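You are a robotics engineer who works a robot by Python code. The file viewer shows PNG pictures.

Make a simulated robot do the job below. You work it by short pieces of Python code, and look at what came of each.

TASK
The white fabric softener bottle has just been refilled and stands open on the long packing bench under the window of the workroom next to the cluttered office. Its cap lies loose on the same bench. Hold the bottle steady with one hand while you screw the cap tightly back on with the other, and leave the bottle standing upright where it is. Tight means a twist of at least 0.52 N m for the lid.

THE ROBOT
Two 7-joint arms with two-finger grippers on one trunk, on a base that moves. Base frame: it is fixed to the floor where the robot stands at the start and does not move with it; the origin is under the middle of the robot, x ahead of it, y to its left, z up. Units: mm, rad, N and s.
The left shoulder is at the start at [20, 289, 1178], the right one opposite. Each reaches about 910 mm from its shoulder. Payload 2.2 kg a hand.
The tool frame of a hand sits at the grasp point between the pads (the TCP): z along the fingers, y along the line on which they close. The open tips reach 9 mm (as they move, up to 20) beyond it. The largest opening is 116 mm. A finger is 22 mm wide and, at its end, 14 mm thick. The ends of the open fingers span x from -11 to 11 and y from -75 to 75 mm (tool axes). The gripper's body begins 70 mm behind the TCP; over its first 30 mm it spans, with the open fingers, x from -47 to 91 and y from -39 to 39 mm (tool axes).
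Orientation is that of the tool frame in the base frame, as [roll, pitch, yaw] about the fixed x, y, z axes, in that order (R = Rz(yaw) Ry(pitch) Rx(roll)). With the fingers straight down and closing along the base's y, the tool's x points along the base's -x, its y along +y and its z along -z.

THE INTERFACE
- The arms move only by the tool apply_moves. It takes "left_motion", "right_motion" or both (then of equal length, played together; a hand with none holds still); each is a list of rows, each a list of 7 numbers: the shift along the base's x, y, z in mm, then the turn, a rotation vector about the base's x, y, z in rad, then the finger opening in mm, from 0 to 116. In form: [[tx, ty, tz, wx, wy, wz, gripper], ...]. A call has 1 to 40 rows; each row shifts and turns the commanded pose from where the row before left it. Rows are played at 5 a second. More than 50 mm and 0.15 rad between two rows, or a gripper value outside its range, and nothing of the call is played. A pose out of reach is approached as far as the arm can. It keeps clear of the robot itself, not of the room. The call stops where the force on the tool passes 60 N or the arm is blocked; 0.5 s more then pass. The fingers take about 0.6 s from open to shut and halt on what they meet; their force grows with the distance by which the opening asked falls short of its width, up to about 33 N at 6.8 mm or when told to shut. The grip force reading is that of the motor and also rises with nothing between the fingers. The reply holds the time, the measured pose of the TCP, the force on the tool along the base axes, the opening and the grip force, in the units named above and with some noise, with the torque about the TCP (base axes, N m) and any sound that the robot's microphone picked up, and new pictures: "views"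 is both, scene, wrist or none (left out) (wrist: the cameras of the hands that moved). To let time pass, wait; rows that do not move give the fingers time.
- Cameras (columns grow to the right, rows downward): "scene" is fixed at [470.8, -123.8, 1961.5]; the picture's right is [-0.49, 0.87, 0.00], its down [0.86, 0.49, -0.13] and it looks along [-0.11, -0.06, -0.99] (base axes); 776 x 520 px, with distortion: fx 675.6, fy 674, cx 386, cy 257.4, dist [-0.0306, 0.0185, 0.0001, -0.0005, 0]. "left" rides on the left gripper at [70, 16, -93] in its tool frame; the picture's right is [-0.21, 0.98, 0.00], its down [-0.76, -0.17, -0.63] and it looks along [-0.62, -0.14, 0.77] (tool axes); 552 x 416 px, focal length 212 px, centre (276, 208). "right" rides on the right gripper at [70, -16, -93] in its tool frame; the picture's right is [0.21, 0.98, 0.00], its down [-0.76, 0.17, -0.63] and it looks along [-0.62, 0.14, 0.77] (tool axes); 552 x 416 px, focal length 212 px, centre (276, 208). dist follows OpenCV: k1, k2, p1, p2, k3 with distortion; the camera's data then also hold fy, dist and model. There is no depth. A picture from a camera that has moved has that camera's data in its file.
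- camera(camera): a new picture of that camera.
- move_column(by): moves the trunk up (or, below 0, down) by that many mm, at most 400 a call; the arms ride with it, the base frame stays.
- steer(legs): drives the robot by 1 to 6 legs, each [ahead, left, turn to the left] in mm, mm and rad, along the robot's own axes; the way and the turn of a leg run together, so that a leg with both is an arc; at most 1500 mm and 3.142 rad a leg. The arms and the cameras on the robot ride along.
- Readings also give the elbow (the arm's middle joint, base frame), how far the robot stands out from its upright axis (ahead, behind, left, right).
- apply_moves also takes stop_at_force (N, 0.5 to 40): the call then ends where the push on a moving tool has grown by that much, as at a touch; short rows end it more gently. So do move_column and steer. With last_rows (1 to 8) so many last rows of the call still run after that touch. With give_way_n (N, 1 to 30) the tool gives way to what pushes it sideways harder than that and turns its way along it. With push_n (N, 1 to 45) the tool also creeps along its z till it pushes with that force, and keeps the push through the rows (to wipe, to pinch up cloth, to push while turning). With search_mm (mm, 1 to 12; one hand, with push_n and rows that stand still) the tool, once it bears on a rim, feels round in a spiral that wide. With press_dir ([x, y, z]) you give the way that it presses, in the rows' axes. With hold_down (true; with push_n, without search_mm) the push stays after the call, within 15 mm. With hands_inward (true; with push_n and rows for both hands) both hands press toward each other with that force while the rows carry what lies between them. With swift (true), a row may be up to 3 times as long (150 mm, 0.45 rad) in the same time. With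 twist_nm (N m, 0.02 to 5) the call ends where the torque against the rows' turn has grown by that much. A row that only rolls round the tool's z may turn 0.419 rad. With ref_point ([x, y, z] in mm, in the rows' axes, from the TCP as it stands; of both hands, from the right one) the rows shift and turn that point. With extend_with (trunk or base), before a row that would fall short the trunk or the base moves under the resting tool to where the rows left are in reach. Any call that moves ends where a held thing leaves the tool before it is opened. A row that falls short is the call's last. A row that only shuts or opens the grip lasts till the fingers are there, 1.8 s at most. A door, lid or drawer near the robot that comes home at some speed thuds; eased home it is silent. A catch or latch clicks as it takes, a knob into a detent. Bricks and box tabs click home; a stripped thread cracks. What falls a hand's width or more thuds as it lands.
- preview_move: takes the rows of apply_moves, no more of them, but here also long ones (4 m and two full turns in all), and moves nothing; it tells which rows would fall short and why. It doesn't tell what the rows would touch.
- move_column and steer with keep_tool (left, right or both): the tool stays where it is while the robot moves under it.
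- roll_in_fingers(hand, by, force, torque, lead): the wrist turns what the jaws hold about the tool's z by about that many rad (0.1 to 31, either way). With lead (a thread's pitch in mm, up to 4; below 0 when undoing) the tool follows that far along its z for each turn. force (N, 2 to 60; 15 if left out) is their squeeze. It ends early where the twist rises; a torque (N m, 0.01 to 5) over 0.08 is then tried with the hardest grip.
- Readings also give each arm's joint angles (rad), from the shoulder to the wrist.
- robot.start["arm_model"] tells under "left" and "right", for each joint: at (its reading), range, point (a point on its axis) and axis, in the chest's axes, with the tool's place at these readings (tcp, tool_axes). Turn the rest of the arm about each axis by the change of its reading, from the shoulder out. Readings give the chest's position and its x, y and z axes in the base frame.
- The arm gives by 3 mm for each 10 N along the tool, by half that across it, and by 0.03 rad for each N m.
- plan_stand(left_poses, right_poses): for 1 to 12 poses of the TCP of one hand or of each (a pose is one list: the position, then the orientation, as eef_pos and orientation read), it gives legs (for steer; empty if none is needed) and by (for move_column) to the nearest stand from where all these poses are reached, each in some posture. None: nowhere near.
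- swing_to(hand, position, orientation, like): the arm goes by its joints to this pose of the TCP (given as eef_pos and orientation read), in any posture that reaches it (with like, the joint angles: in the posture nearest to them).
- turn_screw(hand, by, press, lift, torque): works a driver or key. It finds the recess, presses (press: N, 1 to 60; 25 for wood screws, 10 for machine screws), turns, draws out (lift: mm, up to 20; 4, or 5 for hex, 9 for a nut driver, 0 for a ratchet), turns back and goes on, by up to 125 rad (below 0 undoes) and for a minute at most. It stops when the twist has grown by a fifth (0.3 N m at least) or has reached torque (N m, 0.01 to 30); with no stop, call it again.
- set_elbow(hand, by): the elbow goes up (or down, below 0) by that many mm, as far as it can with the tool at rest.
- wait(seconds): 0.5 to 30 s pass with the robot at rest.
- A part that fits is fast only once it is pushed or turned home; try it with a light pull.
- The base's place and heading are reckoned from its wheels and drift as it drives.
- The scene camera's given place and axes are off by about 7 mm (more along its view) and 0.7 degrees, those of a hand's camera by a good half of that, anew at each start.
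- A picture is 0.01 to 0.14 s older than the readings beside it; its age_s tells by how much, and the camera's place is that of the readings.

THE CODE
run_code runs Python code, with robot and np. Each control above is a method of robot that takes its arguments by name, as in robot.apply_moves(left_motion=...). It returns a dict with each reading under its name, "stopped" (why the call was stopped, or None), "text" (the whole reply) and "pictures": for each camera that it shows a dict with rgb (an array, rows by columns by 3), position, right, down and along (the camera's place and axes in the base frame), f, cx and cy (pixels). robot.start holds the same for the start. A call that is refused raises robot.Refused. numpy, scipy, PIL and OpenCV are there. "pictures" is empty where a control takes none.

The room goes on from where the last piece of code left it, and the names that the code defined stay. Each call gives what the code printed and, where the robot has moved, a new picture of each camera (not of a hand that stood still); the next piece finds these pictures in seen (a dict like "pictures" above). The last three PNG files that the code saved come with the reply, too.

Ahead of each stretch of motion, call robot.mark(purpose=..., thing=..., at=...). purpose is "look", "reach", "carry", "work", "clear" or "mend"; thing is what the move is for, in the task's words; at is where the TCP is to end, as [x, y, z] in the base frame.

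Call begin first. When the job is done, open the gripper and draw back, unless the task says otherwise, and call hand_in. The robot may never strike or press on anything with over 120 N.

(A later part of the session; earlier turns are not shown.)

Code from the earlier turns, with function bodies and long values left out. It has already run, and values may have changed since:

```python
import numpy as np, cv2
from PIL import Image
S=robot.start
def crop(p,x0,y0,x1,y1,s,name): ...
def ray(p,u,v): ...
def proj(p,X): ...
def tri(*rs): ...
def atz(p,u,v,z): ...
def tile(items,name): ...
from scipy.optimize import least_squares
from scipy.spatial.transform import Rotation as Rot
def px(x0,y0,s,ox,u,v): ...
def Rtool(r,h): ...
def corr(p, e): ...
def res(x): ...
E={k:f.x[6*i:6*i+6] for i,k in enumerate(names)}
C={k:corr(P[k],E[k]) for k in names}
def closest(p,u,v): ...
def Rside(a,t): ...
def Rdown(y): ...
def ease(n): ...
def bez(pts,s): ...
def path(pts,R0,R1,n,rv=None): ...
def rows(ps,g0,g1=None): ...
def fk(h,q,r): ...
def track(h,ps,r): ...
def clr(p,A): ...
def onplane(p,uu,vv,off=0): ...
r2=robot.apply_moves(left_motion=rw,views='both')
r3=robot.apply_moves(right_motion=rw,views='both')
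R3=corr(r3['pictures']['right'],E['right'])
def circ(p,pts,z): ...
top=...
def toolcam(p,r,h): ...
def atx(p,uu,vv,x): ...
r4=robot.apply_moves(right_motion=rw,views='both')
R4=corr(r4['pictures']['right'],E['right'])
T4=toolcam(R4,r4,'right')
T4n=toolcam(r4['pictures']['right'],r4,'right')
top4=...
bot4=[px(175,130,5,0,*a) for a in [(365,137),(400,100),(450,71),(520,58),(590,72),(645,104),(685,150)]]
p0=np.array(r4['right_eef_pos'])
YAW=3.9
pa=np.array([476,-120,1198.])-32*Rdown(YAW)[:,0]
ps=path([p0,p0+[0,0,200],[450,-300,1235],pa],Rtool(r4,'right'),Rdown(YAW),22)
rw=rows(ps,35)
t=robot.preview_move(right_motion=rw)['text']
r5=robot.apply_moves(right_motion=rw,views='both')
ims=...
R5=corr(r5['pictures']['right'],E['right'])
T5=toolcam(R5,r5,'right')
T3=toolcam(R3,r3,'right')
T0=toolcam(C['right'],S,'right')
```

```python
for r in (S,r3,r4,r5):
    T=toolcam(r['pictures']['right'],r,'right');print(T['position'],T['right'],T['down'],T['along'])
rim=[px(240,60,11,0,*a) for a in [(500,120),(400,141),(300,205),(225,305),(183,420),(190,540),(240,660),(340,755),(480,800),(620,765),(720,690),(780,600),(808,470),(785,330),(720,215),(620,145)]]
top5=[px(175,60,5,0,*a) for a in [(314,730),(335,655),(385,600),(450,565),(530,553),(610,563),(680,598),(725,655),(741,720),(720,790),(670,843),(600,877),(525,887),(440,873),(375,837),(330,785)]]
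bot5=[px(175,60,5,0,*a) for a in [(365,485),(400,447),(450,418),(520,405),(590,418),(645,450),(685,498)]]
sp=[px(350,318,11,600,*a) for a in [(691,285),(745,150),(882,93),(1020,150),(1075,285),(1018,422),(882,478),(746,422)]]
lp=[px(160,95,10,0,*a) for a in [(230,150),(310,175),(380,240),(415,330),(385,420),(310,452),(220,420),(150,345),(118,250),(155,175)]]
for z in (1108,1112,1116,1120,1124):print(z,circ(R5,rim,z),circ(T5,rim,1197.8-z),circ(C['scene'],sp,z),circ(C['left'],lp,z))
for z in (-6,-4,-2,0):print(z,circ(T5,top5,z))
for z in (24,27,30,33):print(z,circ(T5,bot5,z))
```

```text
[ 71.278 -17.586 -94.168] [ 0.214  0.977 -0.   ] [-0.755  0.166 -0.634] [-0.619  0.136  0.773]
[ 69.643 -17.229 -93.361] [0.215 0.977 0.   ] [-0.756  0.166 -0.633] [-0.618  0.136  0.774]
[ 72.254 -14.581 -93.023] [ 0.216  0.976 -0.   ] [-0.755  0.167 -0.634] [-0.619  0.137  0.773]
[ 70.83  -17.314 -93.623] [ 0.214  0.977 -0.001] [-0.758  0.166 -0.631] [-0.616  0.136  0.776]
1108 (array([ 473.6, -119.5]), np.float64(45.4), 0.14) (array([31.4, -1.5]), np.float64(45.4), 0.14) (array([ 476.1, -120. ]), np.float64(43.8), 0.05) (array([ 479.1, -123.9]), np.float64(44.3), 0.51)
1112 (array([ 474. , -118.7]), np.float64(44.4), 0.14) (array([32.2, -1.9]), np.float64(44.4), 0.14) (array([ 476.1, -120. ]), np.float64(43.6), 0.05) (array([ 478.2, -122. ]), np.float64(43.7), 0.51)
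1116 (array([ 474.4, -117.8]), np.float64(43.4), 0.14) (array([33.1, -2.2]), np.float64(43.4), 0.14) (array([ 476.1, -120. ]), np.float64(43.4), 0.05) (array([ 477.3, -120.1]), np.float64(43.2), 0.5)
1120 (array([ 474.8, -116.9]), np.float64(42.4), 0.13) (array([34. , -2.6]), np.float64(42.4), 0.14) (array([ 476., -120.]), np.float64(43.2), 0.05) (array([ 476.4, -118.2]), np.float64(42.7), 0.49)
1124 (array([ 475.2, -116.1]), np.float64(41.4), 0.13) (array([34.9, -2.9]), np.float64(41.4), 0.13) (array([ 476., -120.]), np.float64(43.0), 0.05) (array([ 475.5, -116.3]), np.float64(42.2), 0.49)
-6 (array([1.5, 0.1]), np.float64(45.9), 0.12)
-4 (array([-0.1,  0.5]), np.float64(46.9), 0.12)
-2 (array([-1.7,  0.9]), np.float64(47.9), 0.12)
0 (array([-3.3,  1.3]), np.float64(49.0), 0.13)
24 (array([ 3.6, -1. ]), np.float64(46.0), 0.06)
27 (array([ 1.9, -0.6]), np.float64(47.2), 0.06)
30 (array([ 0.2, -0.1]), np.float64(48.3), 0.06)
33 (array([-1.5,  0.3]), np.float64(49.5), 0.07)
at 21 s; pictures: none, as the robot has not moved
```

```python
p0=np.array(r5['right_eef_pos']);d=Rtool(r5,'right')@[33.1,-2.4,81.8];print(p0+d)
pm=np.r_[(p0+d)[:2],1155]
ps=path([p0,np.r_[pm[:2],1185],pm],Rtool(r5,'right'),Rdown(YAW),7)
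robot.mark(purpose='carry',thing='cap',at=[round(pm[0]),round(pm[1]),1140])
r6=robot.apply_moves(right_motion=rows(ps,35),views='both');print(r6['text'])
R6=corr(r6['pictures']['right'],E['right'])
R6['rgb']=np.mean([R6['rgb'].astype(float)]+[robot.camera(camera='right')['pictures']['right']['rgb'].astype(float) for _ in range(4)],0).astype(np.uint8)
crop(R6,225,95,335,195,10,'a.png')
```

```text
[ 474.243 -117.706 1115.9  ]
time: 23.2
left_eef_pos: [478.0, -115.2, 1000.3]
left_orientation: [-3.085, -1.45, -2.142]
left_force: [1.2, 1.3, 1.9]
left_moment: [-0.01, -0.06, -0.02]
left_grip_width: 62.4
left_grip_force: 31.1
left_joint angles: [1.695, 0.049, 0.848, 1.18, 0.593, -1.147, 0.969]
left_elbow: [384.1, 281.4, 1202.9]
right_eef_pos: [474.9, -119.4, 1158.6]
right_orientation: [3.138, -0.001, 0.752]
right_force: [-1.1, -3.7, 14.2]
right_moment: [-0.17, 0.15, -0.05]
right_grip_width: 46.7
right_grip_force: 30.6
right_joint angles: [2.155, 0.435, 1.33, 1.665, -1.052, -1.552, -2.735]
right_elbow: [308.4, -415.3, 1362.3]
right joints allow a turn about the tool's z of: [6.109, -0.349]
trunk travel left (down, up): [-322.0, 168.0]
robot x, y, heading: [-1.3, 2.0, 0.001]
stands out: [644.0, 274.0, 363.0, 489.0]
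chest position: [3.3, -1.0, 1177.0]
chest axes: [[1.0, -0.0001, -0.0034], [0.0001, 1.0, 0.0011], [0.0034, -0.0011, 1.0]]
at 23 s; pictures: scene, right, a.png
```

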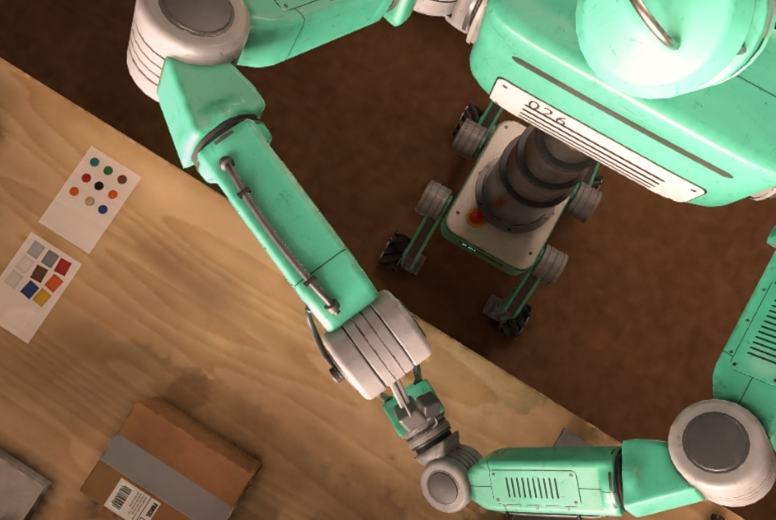

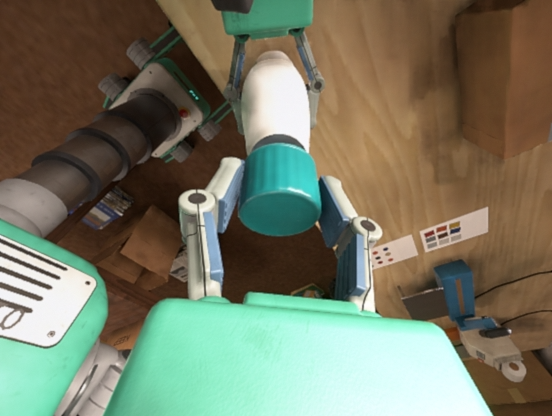

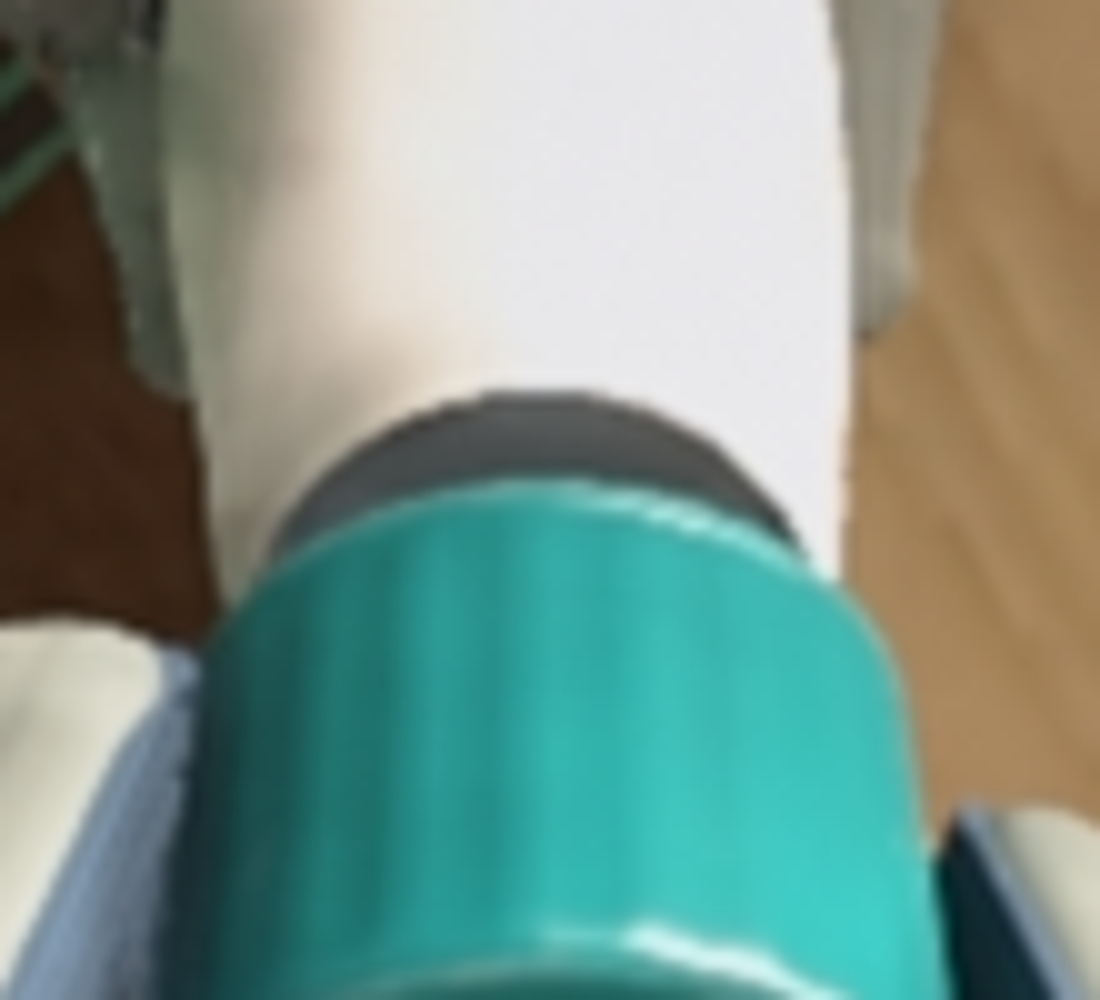

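```python
def avg(n=12,cam='right'):
    rs=[robot.camera(camera=cam) for _ in range(n)]
    o={k:np.mean([r[k] for r in rs],0) for k in rs[0] if k.endswith(('force','moment','eef_pos','width')) or k=='time'}
    p=dict(rs[0]['pictures'][cam]);p['rgb']=np.mean([r['pictures'][cam]['rgb'].astype(float) for r in rs],0).astype(np.uint8)
    p['position']=np.mean([r['pictures'][cam]['position'] for r in rs],0)
    return o,p,rs
o,p,rs=avg();print(o);print(rs[0]['text']);print(np.std([r['pictures']['right']['position'] for r in rs],0))
arc=[px(225,95,10,0,*a) for a in [(268,560),(310,485),(380,430),(460,398),(540,390),(620,402),(700,437),(770,497),(808,555)]]
for z in (30,34,38,42,46):print(z,circ(T5,arc,z))
_,pl,_=avg(3,'left')
tile([(R5,215,115,345,250,6),(p,215,115,345,250,6)],'a.png')
crop(pl,0,0,552,416,2,'b.png')
```

```text
{}
taken
[0. 0. 0.]
30 (array([ 9.6, -2.6]), np.float64(37.5), 0.11)
34 (array([ 7.7, -2.1]), np.float64(38.7), 0.11)
38 (array([ 5.7, -1.6]), np.float64(39.9), 0.12)
42 (array([ 3.7, -1.1]), np.float64(41.1), 0.12)
46 (array([ 1.7, -0.6]), np.float64(42.3), 0.12)
at 23 s; pictures: a.png, b.png
```

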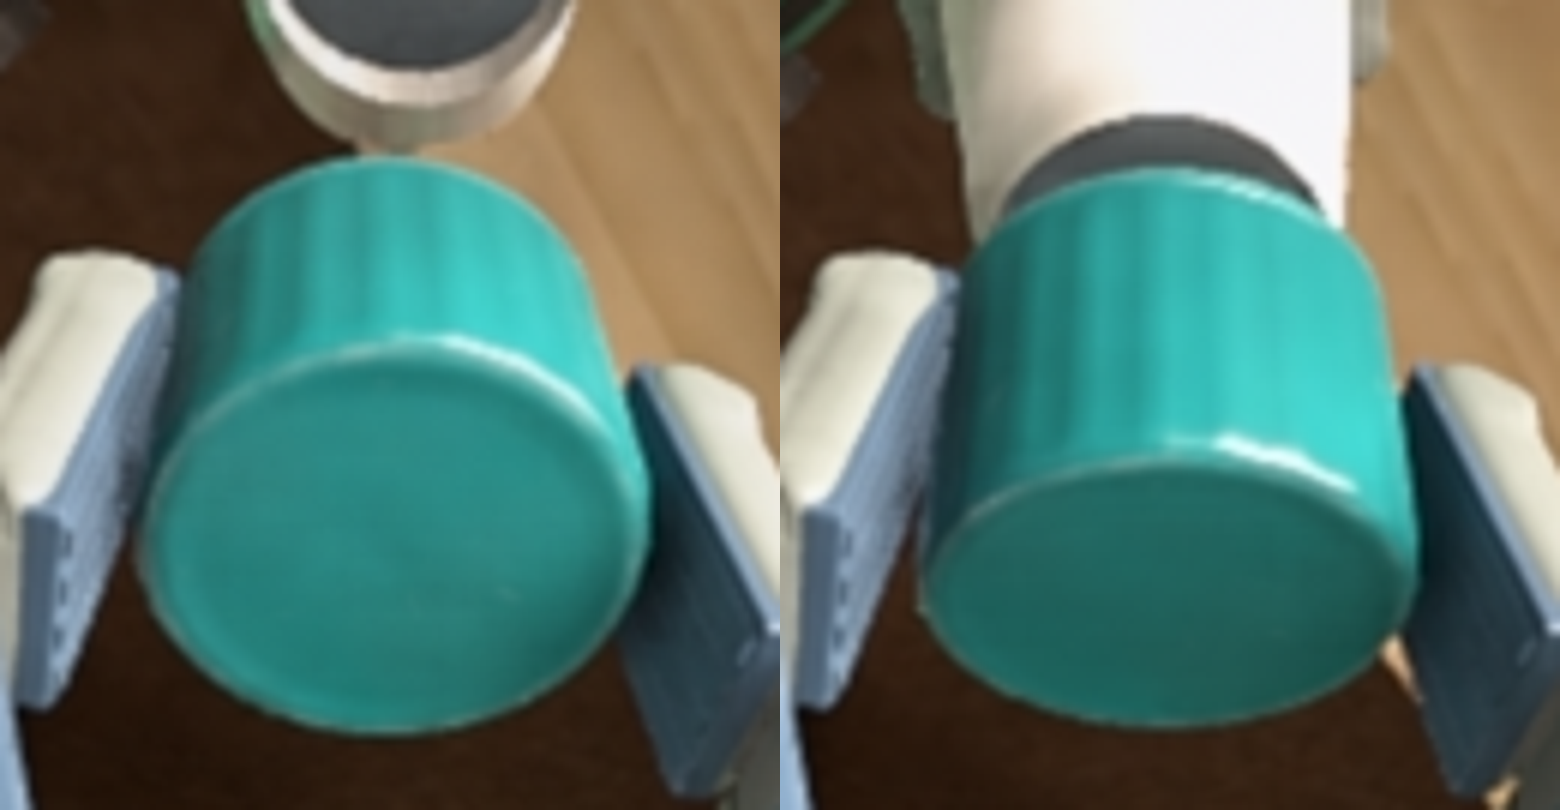

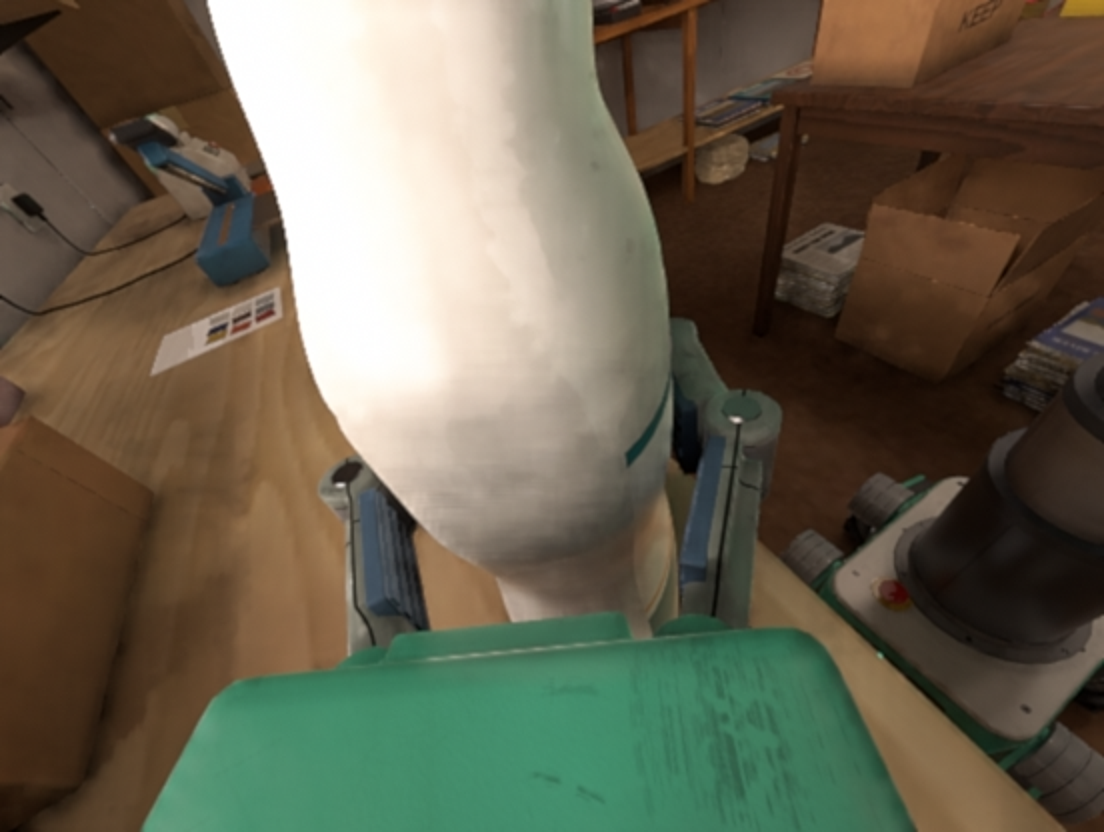

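```python
def fitcap(T,tp,bp,x0=(0,0,-4,0,0),rt=23.45,rb=24.15,H=34):
    def e(x):
        Q=Rot.from_rotvec([x[3],x[4],0]).as_matrix();n=Q[:,2];r=[]
        for pts,c,rad in((tp,x[:3],rt),(bp,x[:3]+H*n,rb)):
            for a in pts:
                o,d=ray(T,*a);X=o+d*((c-o)@n)/(d@n);r.append(np.linalg.norm(X-c)-rad)
        r.append(x[3]*20)
        return r
    f=least_squares(e,np.array(x0,float));x=f.x;Q=Rot.from_rotvec([x[3],x[4],0]).as_matrix();b=x[:3]+H*Q[:,2]
    print('top',x[:3],'tilt deg',np.degrees(x[3:]),'bottom',b,'near',b+rb*Q[:,0],'far',b-rb*Q[:,0],'rms',np.sqrt(np.mean(f.fun**2)));return x
fitcap(T5,top5,bot5)
top6=[px(215,115,6,780,*a) for a in [(922,600),(945,545),(1000,497),(1080,465),(1170,453),(1260,460),(1340,487),(1395,535),(1417,585),(1395,645),(1340,690),(1260,720),(1170,730),(1080,720),(1000,690),(945,645)]]
bot6=[px(215,115,6,780,*a) for a in [(975,245),(1020,210),(1090,180),(1170,166),(1250,178),(1320,210),(1365,250)]]
x6=fitcap(T5,top6,bot6)
def enh(p,x0,y0,x1,y1,s):
    a=p['rgb'][y0:y1,x0:x1];a=cv2.resize(a,None,fx=s,fy=s,interpolation=cv2.INTER_CUBIC).astype(float);b=cv2.GaussianBlur(a,(0,0),3*s)
    return np.clip(128+(a-b)*4+(b-128)*.5,0,255).astype(np.uint8)
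Image.fromarray(np.hstack([enh(R5,235,10,335,150,7),enh(p,230,40,330,180,7)])).save('a.png')
```

```text
top [ 0.228  0.415 -4.444] tilt deg [0.835 0.281] bottom [ 0.394 -0.081 29.552] near [24.544 -0.08  29.434] far [-23.755  -0.082  29.671] rms 0.16223330209228762
top [-5.677  1.463 -5.092] tilt deg [ 3.125 15.669] bottom [ 3.501 -0.368 27.595] near [26.754 -0.189 21.076] far [-19.752  -0.547  34.114] rms 0.435159313756668
at 23 s; pictures: a.png
```

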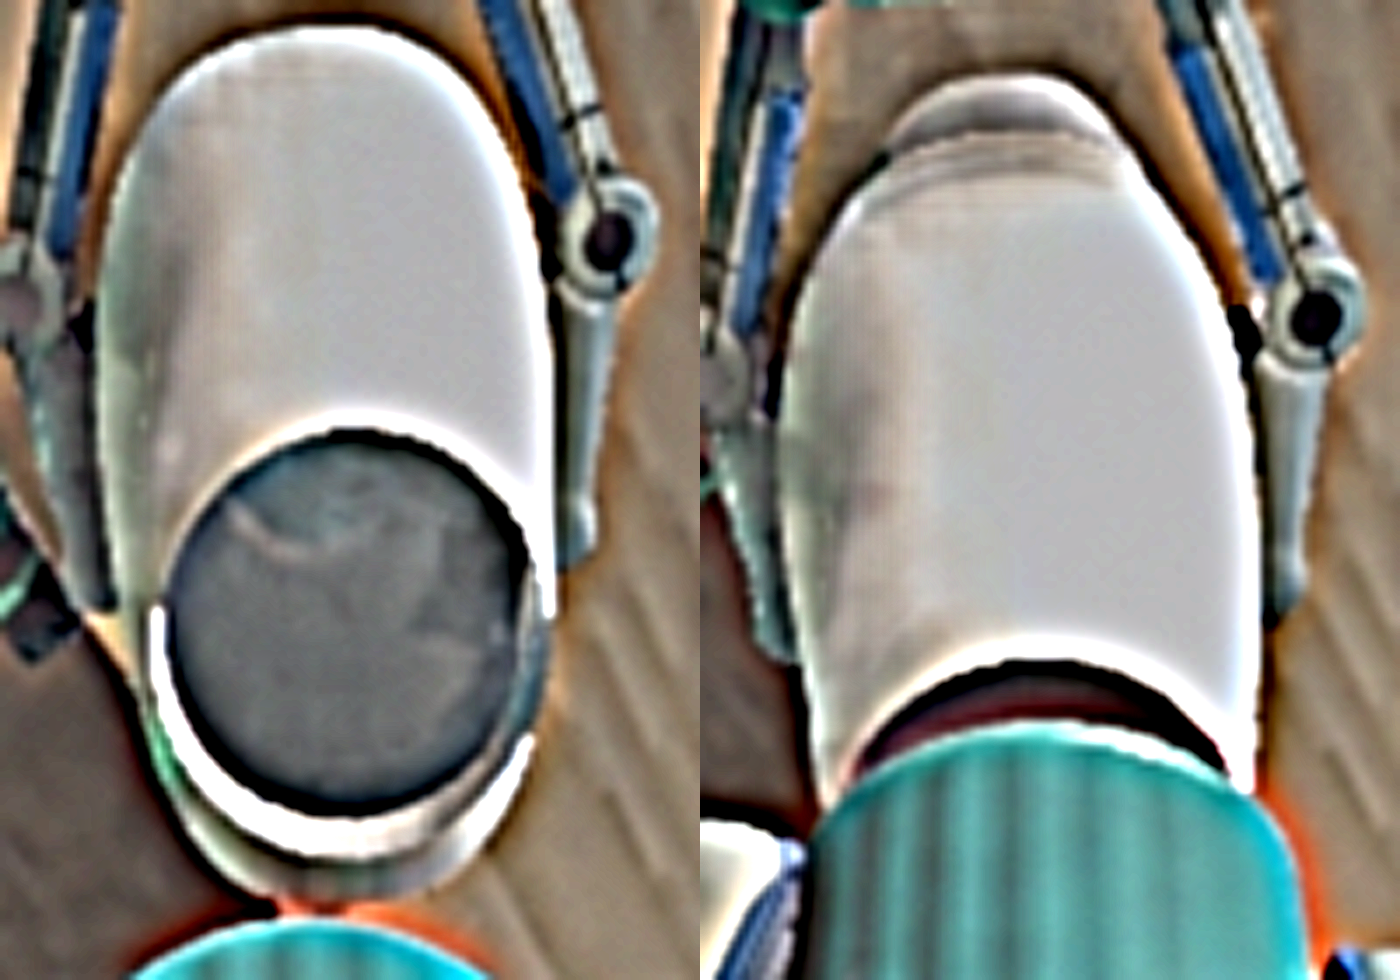

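```python
robot.mark(purpose='mend',thing='cap',at=[475,-119,1150])
w=robot.wait(seconds=0.5);print(w['text'])
A=Rtool(w,'right');print('tool F',A.T@w['right_force'],'M',A.T@w['right_moment'])
def overlay(p,T,x,name,box=(215,115,345,250),s=7,extra=[],rt=23.45,rb=24.15,H=34):
    x0,y0,x1,y1=box;im=cv2.resize(p['rgb'][y0:y1,x0:x1],None,fx=s,fy=s,interpolation=cv2.INTER_CUBIC).copy()
    Q=Rot.from_rotvec([x[3],x[4],0]).as_matrix();t=np.linspace(0,2*np.pi,70);U=np.c_[np.cos(t),np.sin(t),0*t]
    for W in [x[:3]+rt*U@Q.T,x[:3]+H*Q[:,2]+rb*U@Q.T]+[np.array(c)+r*U for c,r in extra]:
        for a,b in proj(T,W):cv2.circle(im,(int((a+.5-x0)*s),int((b+.5-y0)*s)),2,(255,0,0),-1)
    Image.fromarray(im).save(name)
overlay(p,T5,x6,'a.png')
def fitone(T,tp,rad,x0):
    def e(x):
        n=Rot.from_rotvec([x[3],x[4],0]).as_matrix()[:,2];r=[]
        for a in tp:
            o,d=ray(T,*a);X=o+d*((x[:3]-o)@n)/(d@n);r.append(np.linalg.norm(X-x[:3])-rad)
        return r
    f=least_squares(e,np.array(x0,float));print(f.x[:3],np.degrees(f.x[3:]),np.sqrt(np.mean(f.fun**2)))
fitone(T5,top5,23.45,[0,0,-4,0,0]);fitone(T5,top6,23.45,x6)
```

```text
time: 23.7
left_eef_pos: [478.0, -115.2, 1000.3]
left_orientation: [-3.085, -1.45, -2.142]
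left_force: [1.9, 0.7, 0.9]
left_mean force: [1.64, 1.2, 2.04]
left_moment: [-0.06, -0.07, -0.18]
left_grip_width: 62.4
left_grip_force: 31.6
left_joint angles: [1.696, 0.049, 0.85, 1.182, 0.593, -1.145, 0.969]
left_elbow: [384.1, 281.4, 1202.9]
right_eef_pos: [475.0, -119.3, 1158.1]
right_orientation: [3.138, -0.001, 0.752]
right_force: [-1.6, -2.9, 13.2]
right_mean force: [-1.2, -2.83, 13.21]
right_moment: [-0.13, 0.18, -0.05]
right_grip_width: 46.7
right_grip_force: 30.6
right_joint angles: [2.155, 0.435, 1.33, 1.667, -1.052, -1.55, -2.733]
right_elbow: [311.7, -416.5, 1363.0]
trunk travel left (down, up): [-322.0, 168.0]
robot x, y, heading: [-1.3, 2.1, 0.001]
stands out: [644.0, 274.0, 363.0, 489.0]
chest position: [3.5, -1.0, 1177.0]
chest axes: [[1.0, 0.0, -0.0035], [0.0, 1.0, 0.0011], [0.0035, -0.0011, 1.0]]
tool F [ -3.136   1.072 -13.199] M [ 0.028 -0.22   0.049]
[-0.253  0.562 -3.779] [ 0.344 -0.425] 0.1022019720266711
[-7.706  2.047 -2.677] [ 3.219 14.218] 0.18294180451699008
at 24 s; pictures: scene, a.png
```

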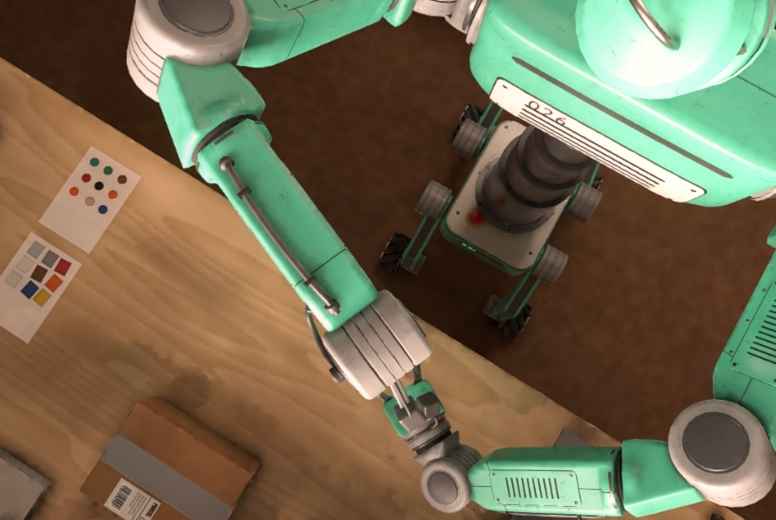

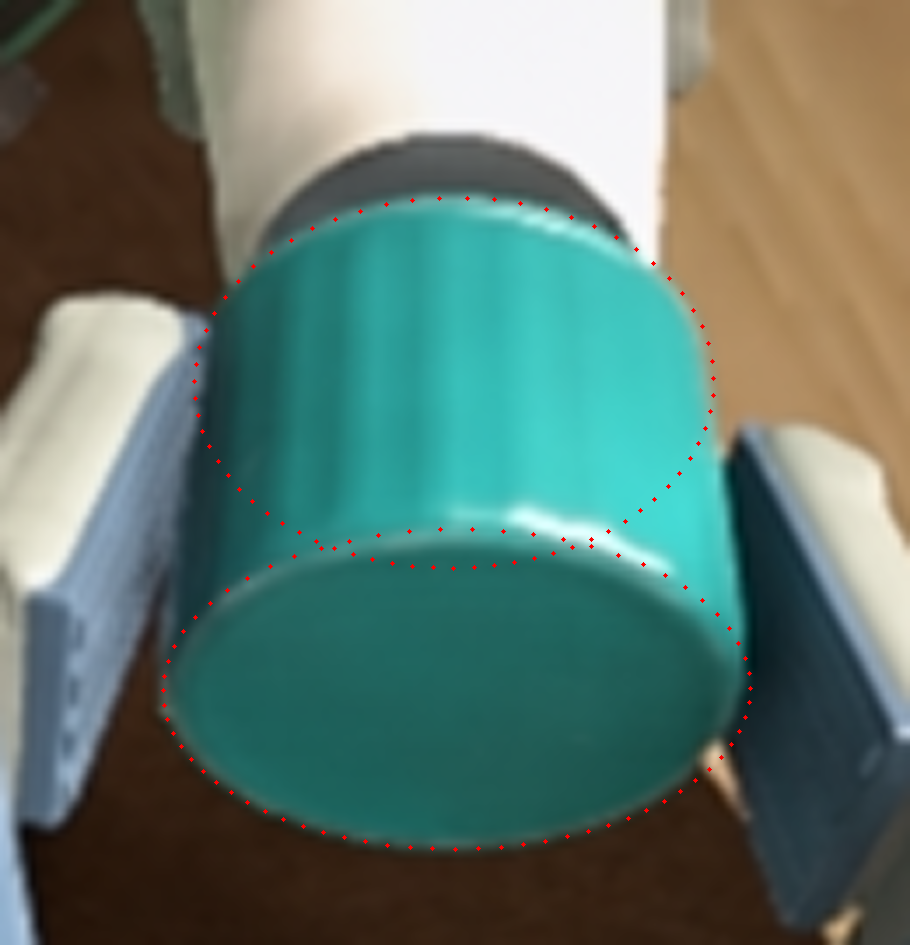

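```python
robot.mark(purpose='mend',thing='cap',at=[475,-119,1155])
r7=robot.apply_moves(right_motion=[[0,0,0,0,0,0,45.5]]*4,views='wrist')
def brief(r,h='right'):
    A=Rtool(r,h);F=np.array(r.get(h+'_mean force',r[h+'_force']))
    print(r['stopped'],'t',r['time'],'pos',r[h+'_eef_pos'],'ori',r[h+'_orientation'],'grip',r[h+'_grip_width'],r[h+'_grip_force'],'\n F',F,'M',r[h+'_moment'],'toolF',A.T@F,'toolM',A.T@r[h+'_moment'],'\n left',r['left_eef_pos'],r.get('left_mean force',r['left_force']),r['left_moment'],r['left_grip_width'])
    for l in r['text'].split('\n'):
        if not l.startswith(('left_','right_','time','trunk','robot x','stands','chest')):print(' >',l)
brief(r7)
def pic(cam='right',n=5):
    ps=[robot.camera(camera=cam)['pictures'][cam] for _ in range(n)];p=dict(ps[0]);p['rgb']=np.mean([q['rgb'].astype(float) for q in ps],0).astype(np.uint8);return p
p7=pic();overlay(p7,T5,x6,'a.png')
```

```text
None t 25.6 pos [475.4, -120.2, 1158.5] ori [-3.138, 0.006, 0.749] grip 46.7 14.1 
 F [-0.86  0.82  2.11] M [-0.03, 0.08, -0.03] toolF [-0.084 -1.194 -2.105] toolM [ 0.033 -0.079  0.03 ] 
 left [478.2, -115.3, 1000.3] [0.54, -0.23, 1.68] [-0.04, -0.04, 0.05] 62.4
 > right joints allow a turn about the tool's z of: [6.109, -0.349]
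at 26 s; pictures: scene, a.png
```

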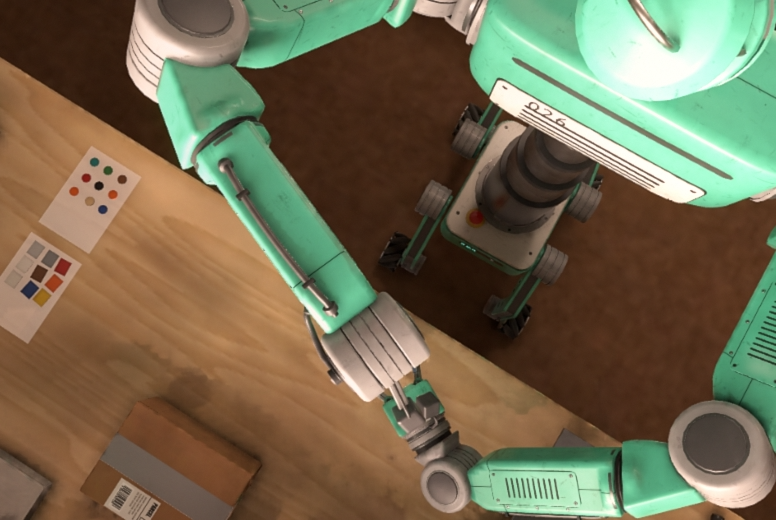

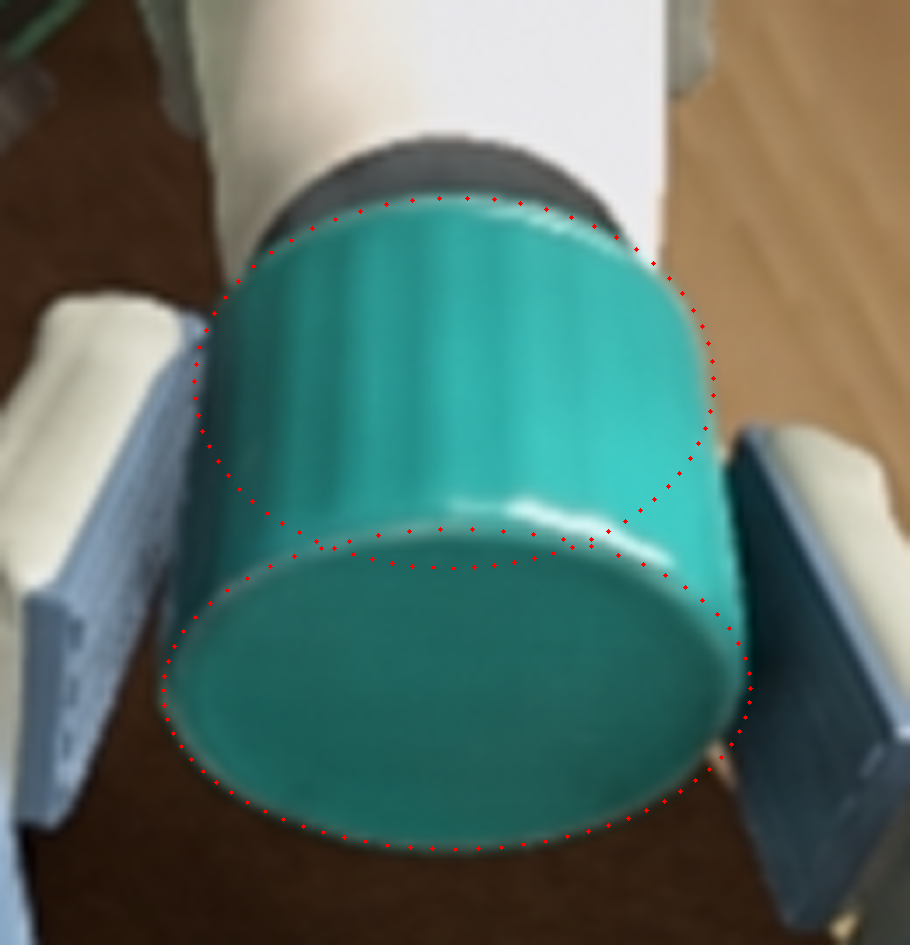

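```python
robot.mark(purpose='mend',thing='cap',at=[475,-120,1154])
r8=robot.apply_moves(right_motion=[[0,0,-1,0,0,0,45.5]]*4+[[0,0,0,0,0,0,45.5]]*2,stop_at_force=10,views='wrist');brief(r8)
p8=pic();overlay(p8,T5,x6,'a.png')
```

```text
None t 27.0 pos [475.3, -116.9, 1153.4] ori [3.141, -0.005, 0.758] grip 46.7 14.0 
 F [0.31 0.97 4.88] M [-0.04, 0.06, -0.02] toolF [ 0.916 -0.488 -4.876] toolM [ 0.012 -0.071  0.02 ] 
 left [478.0, -115.2, 1000.3] [0.23, -0.06, 1.45] [-0.05, -0.1, 0.18] 62.4
 > right joints allow a turn about the tool's z of: [6.109, -0.349]
at 27 s; pictures: scene, right, a.png
```

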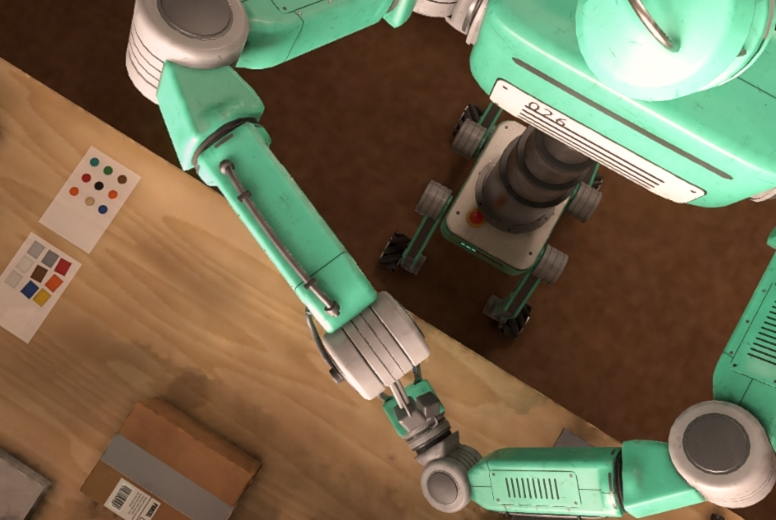

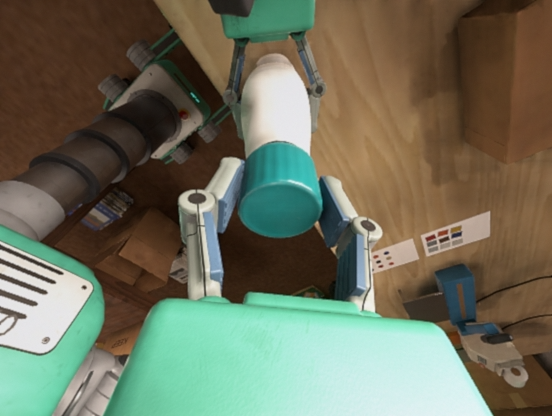

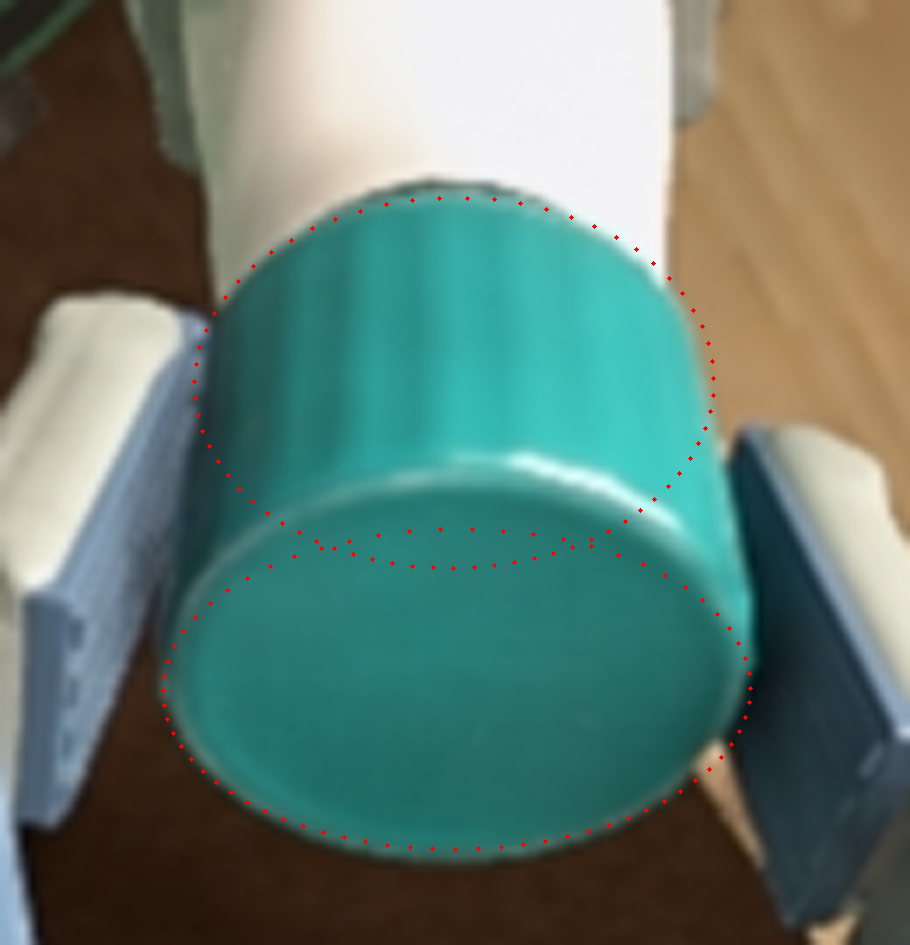

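```python
top8=[px(215,115,7,0,*a) for a in [(160,670),(185,595),(250,522),(340,477),(450,455),(560,460),(660,500),(725,560),(753,650),(725,735),(660,800),(560,848),(450,863),(340,850),(250,810),(185,745)]]
bot8=[px(215,115,7,0,*a) for a in [(228,290),(280,240),(360,202),(450,188),(540,202),(620,243),(665,285)]]
x8=fitcap(T5,top8,bot8);fitone(T5,top8,23.45,x8)
tile([(R5,215,115,345,250,6),(p8,215,115,345,250,6)],'a.png')
```

```text
top [-2.353  0.916 -5.6  ] tilt deg [2.873 6.702] bottom [ 1.613 -0.785 28.125] near [25.598 -0.714 25.308] far [-22.372  -0.856  30.943] rms 0.29376565716763353
[-3.189  1.214 -4.527] [3.496 5.583] 0.11262134529337654
at 27 s; pictures: a.png
```

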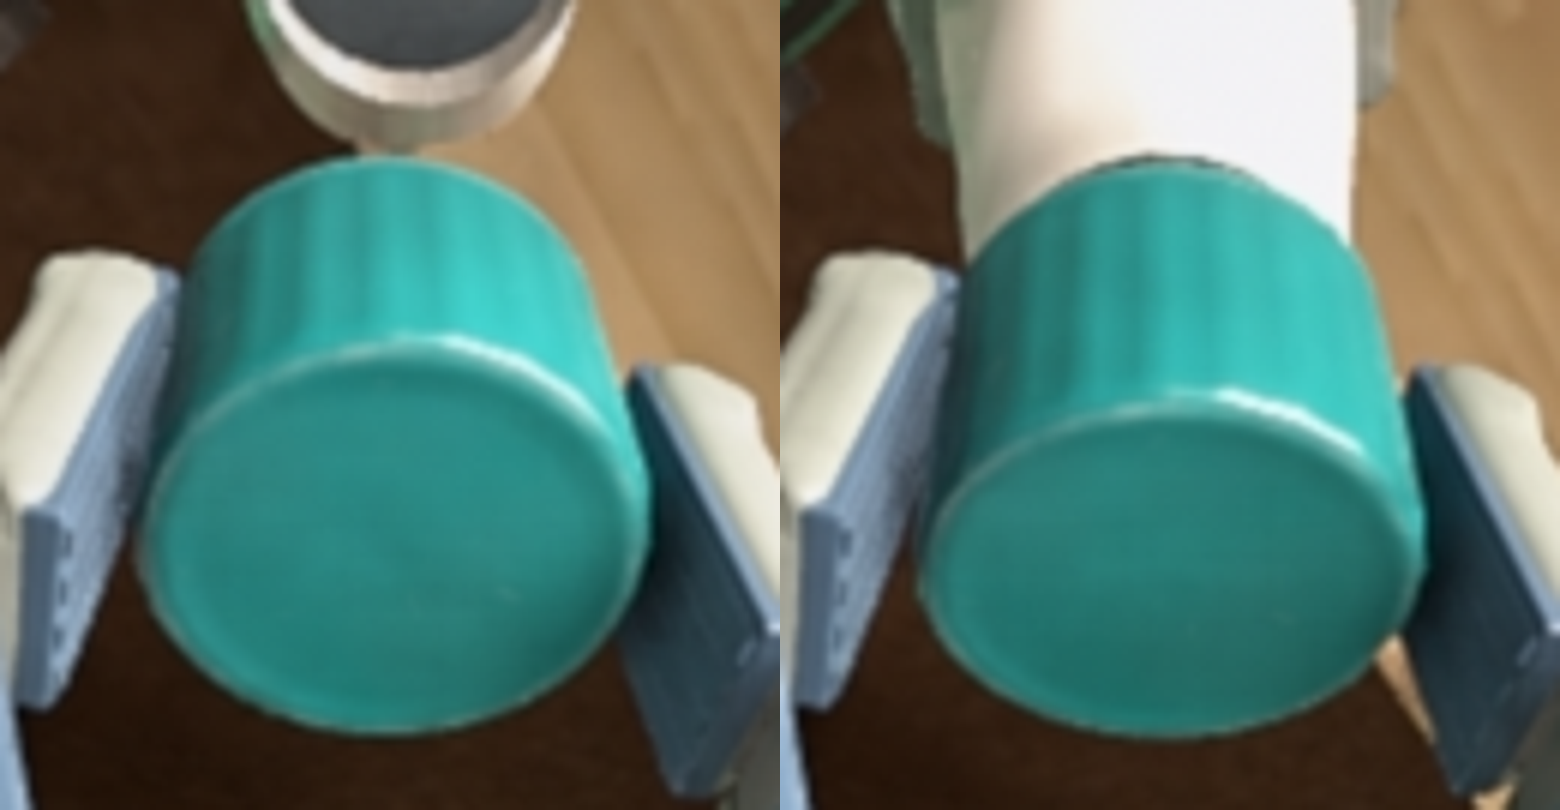

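```python
robot.mark(purpose='mend',thing='cap',at=[475,-118,1149])
r9=robot.apply_moves(right_motion=[[0,0,-1,0,0,0,45.5]]*4+[[0,0,0,0,0,0,45.5]]*2,stop_at_force=8,views='wrist');brief(r9)
p9=pic();tile([(R5,215,115,345,250,6),(p9,215,115,345,250,6)],'a.png')
```

```text
None t 28.4 pos [475.9, -117.2, 1150.0] ori [3.141, -0.005, 0.758] grip 46.7 14.1 
 F [0.05 1.25 3.72] M [-0.06, 0.05, 0.0] toolF [ 0.914 -0.871 -3.716] toolM [-0.009 -0.078 -0.   ] 
 left [478.0, -115.2, 1000.3] [0.37, -0.68, 1.6] [-0.06, -0.07, -0.07] 62.4
 > right joints allow a turn about the tool's z of: [6.109, -0.349]
at 28 s; pictures: scene, right, a.png
```

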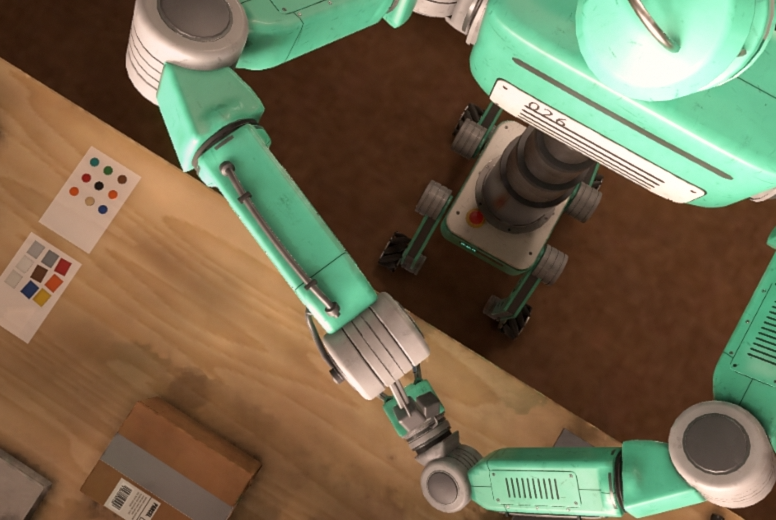

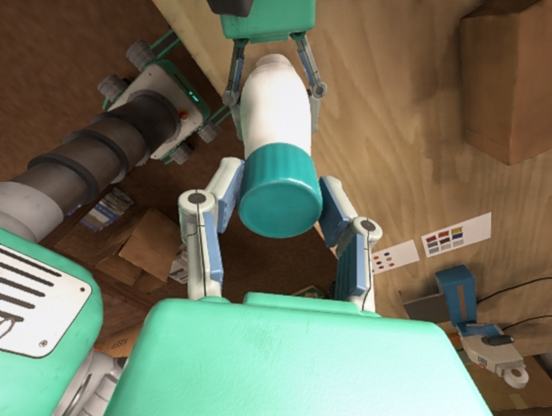

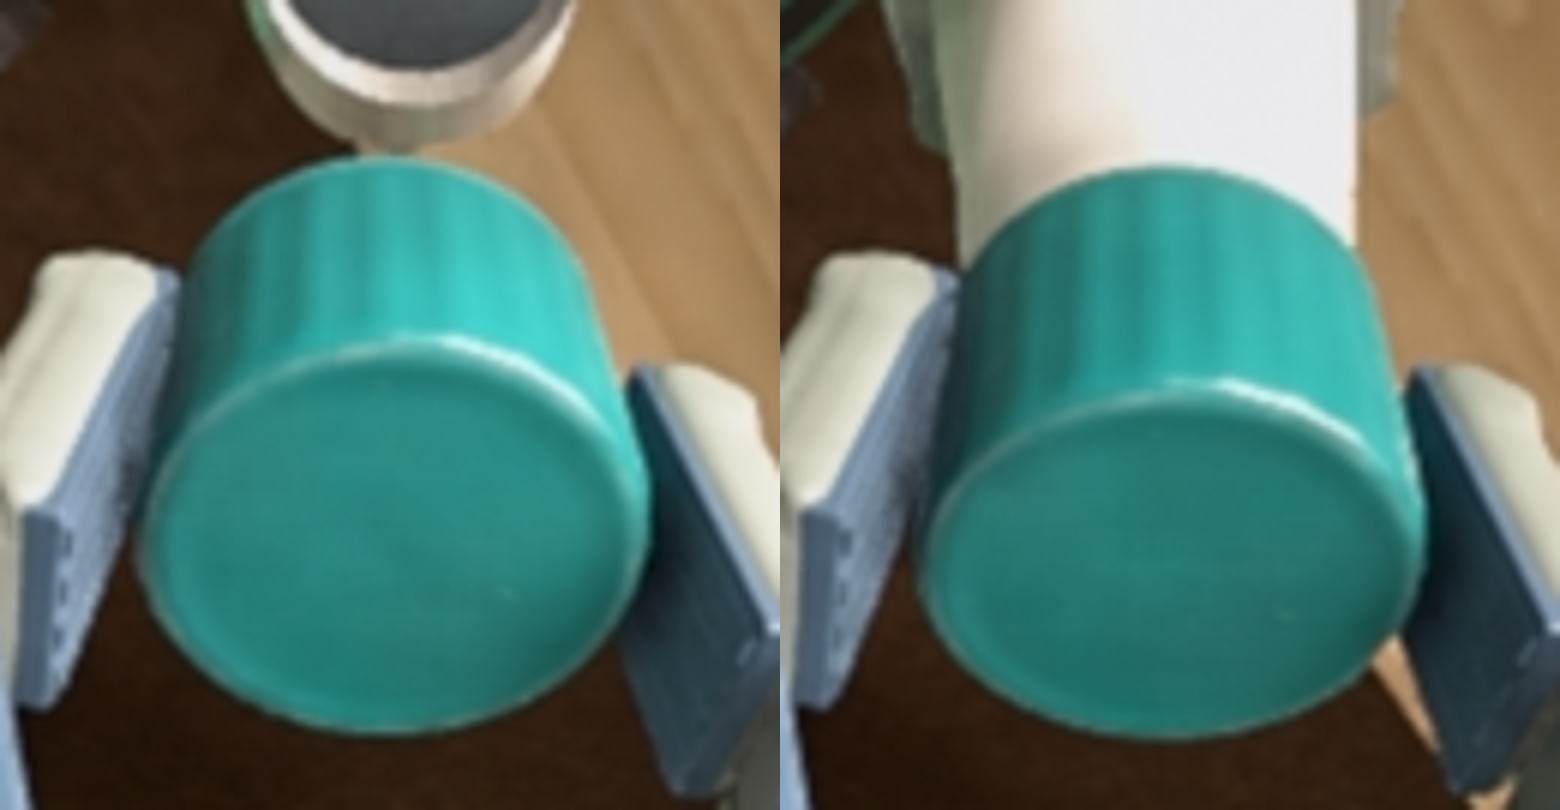

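```python
robot.mark(purpose='carry',thing='cap',at=[475,-118,1140])
r10=robot.apply_moves(right_motion=[[0,0,-1.5,0,0,0,45.5]]*14,stop_at_force=6,views='wrist');brief(r10)
p10=pic();tile([(R5,215,115,345,250,6),(p10,215,115,345,250,6)],'a.png')
```

```text
stopped in row 7 (right hand): the force on the tool changed by as much as was asked; the commanded pose now lies on the row's line, as far along as the tool got t 30.3 pos [475.2, -116.7, 1141.5] ori [3.141, -0.005, 0.758] grip 46.7 13.8 
 F [1.5 1.3 1.8] M [0.0, -0.04, -0.02] toolF [ 1.992  0.088 -1.79 ] toolM [-0.028  0.029  0.02 ] 
 left [478.0, -115.1, 1000.3] [-1.0, -0.5, 2.3] [-0.13, -0.11, 0.08] 62.4
 > right joints allow a turn about the tool's z of: [6.109, -0.349]
 > stopped in row 7 (right hand): the force on the tool changed by as much as was asked; the commanded pose now lies on the row's line, as far along as the tool got
at 30 s; pictures: scene, right, a.png
```

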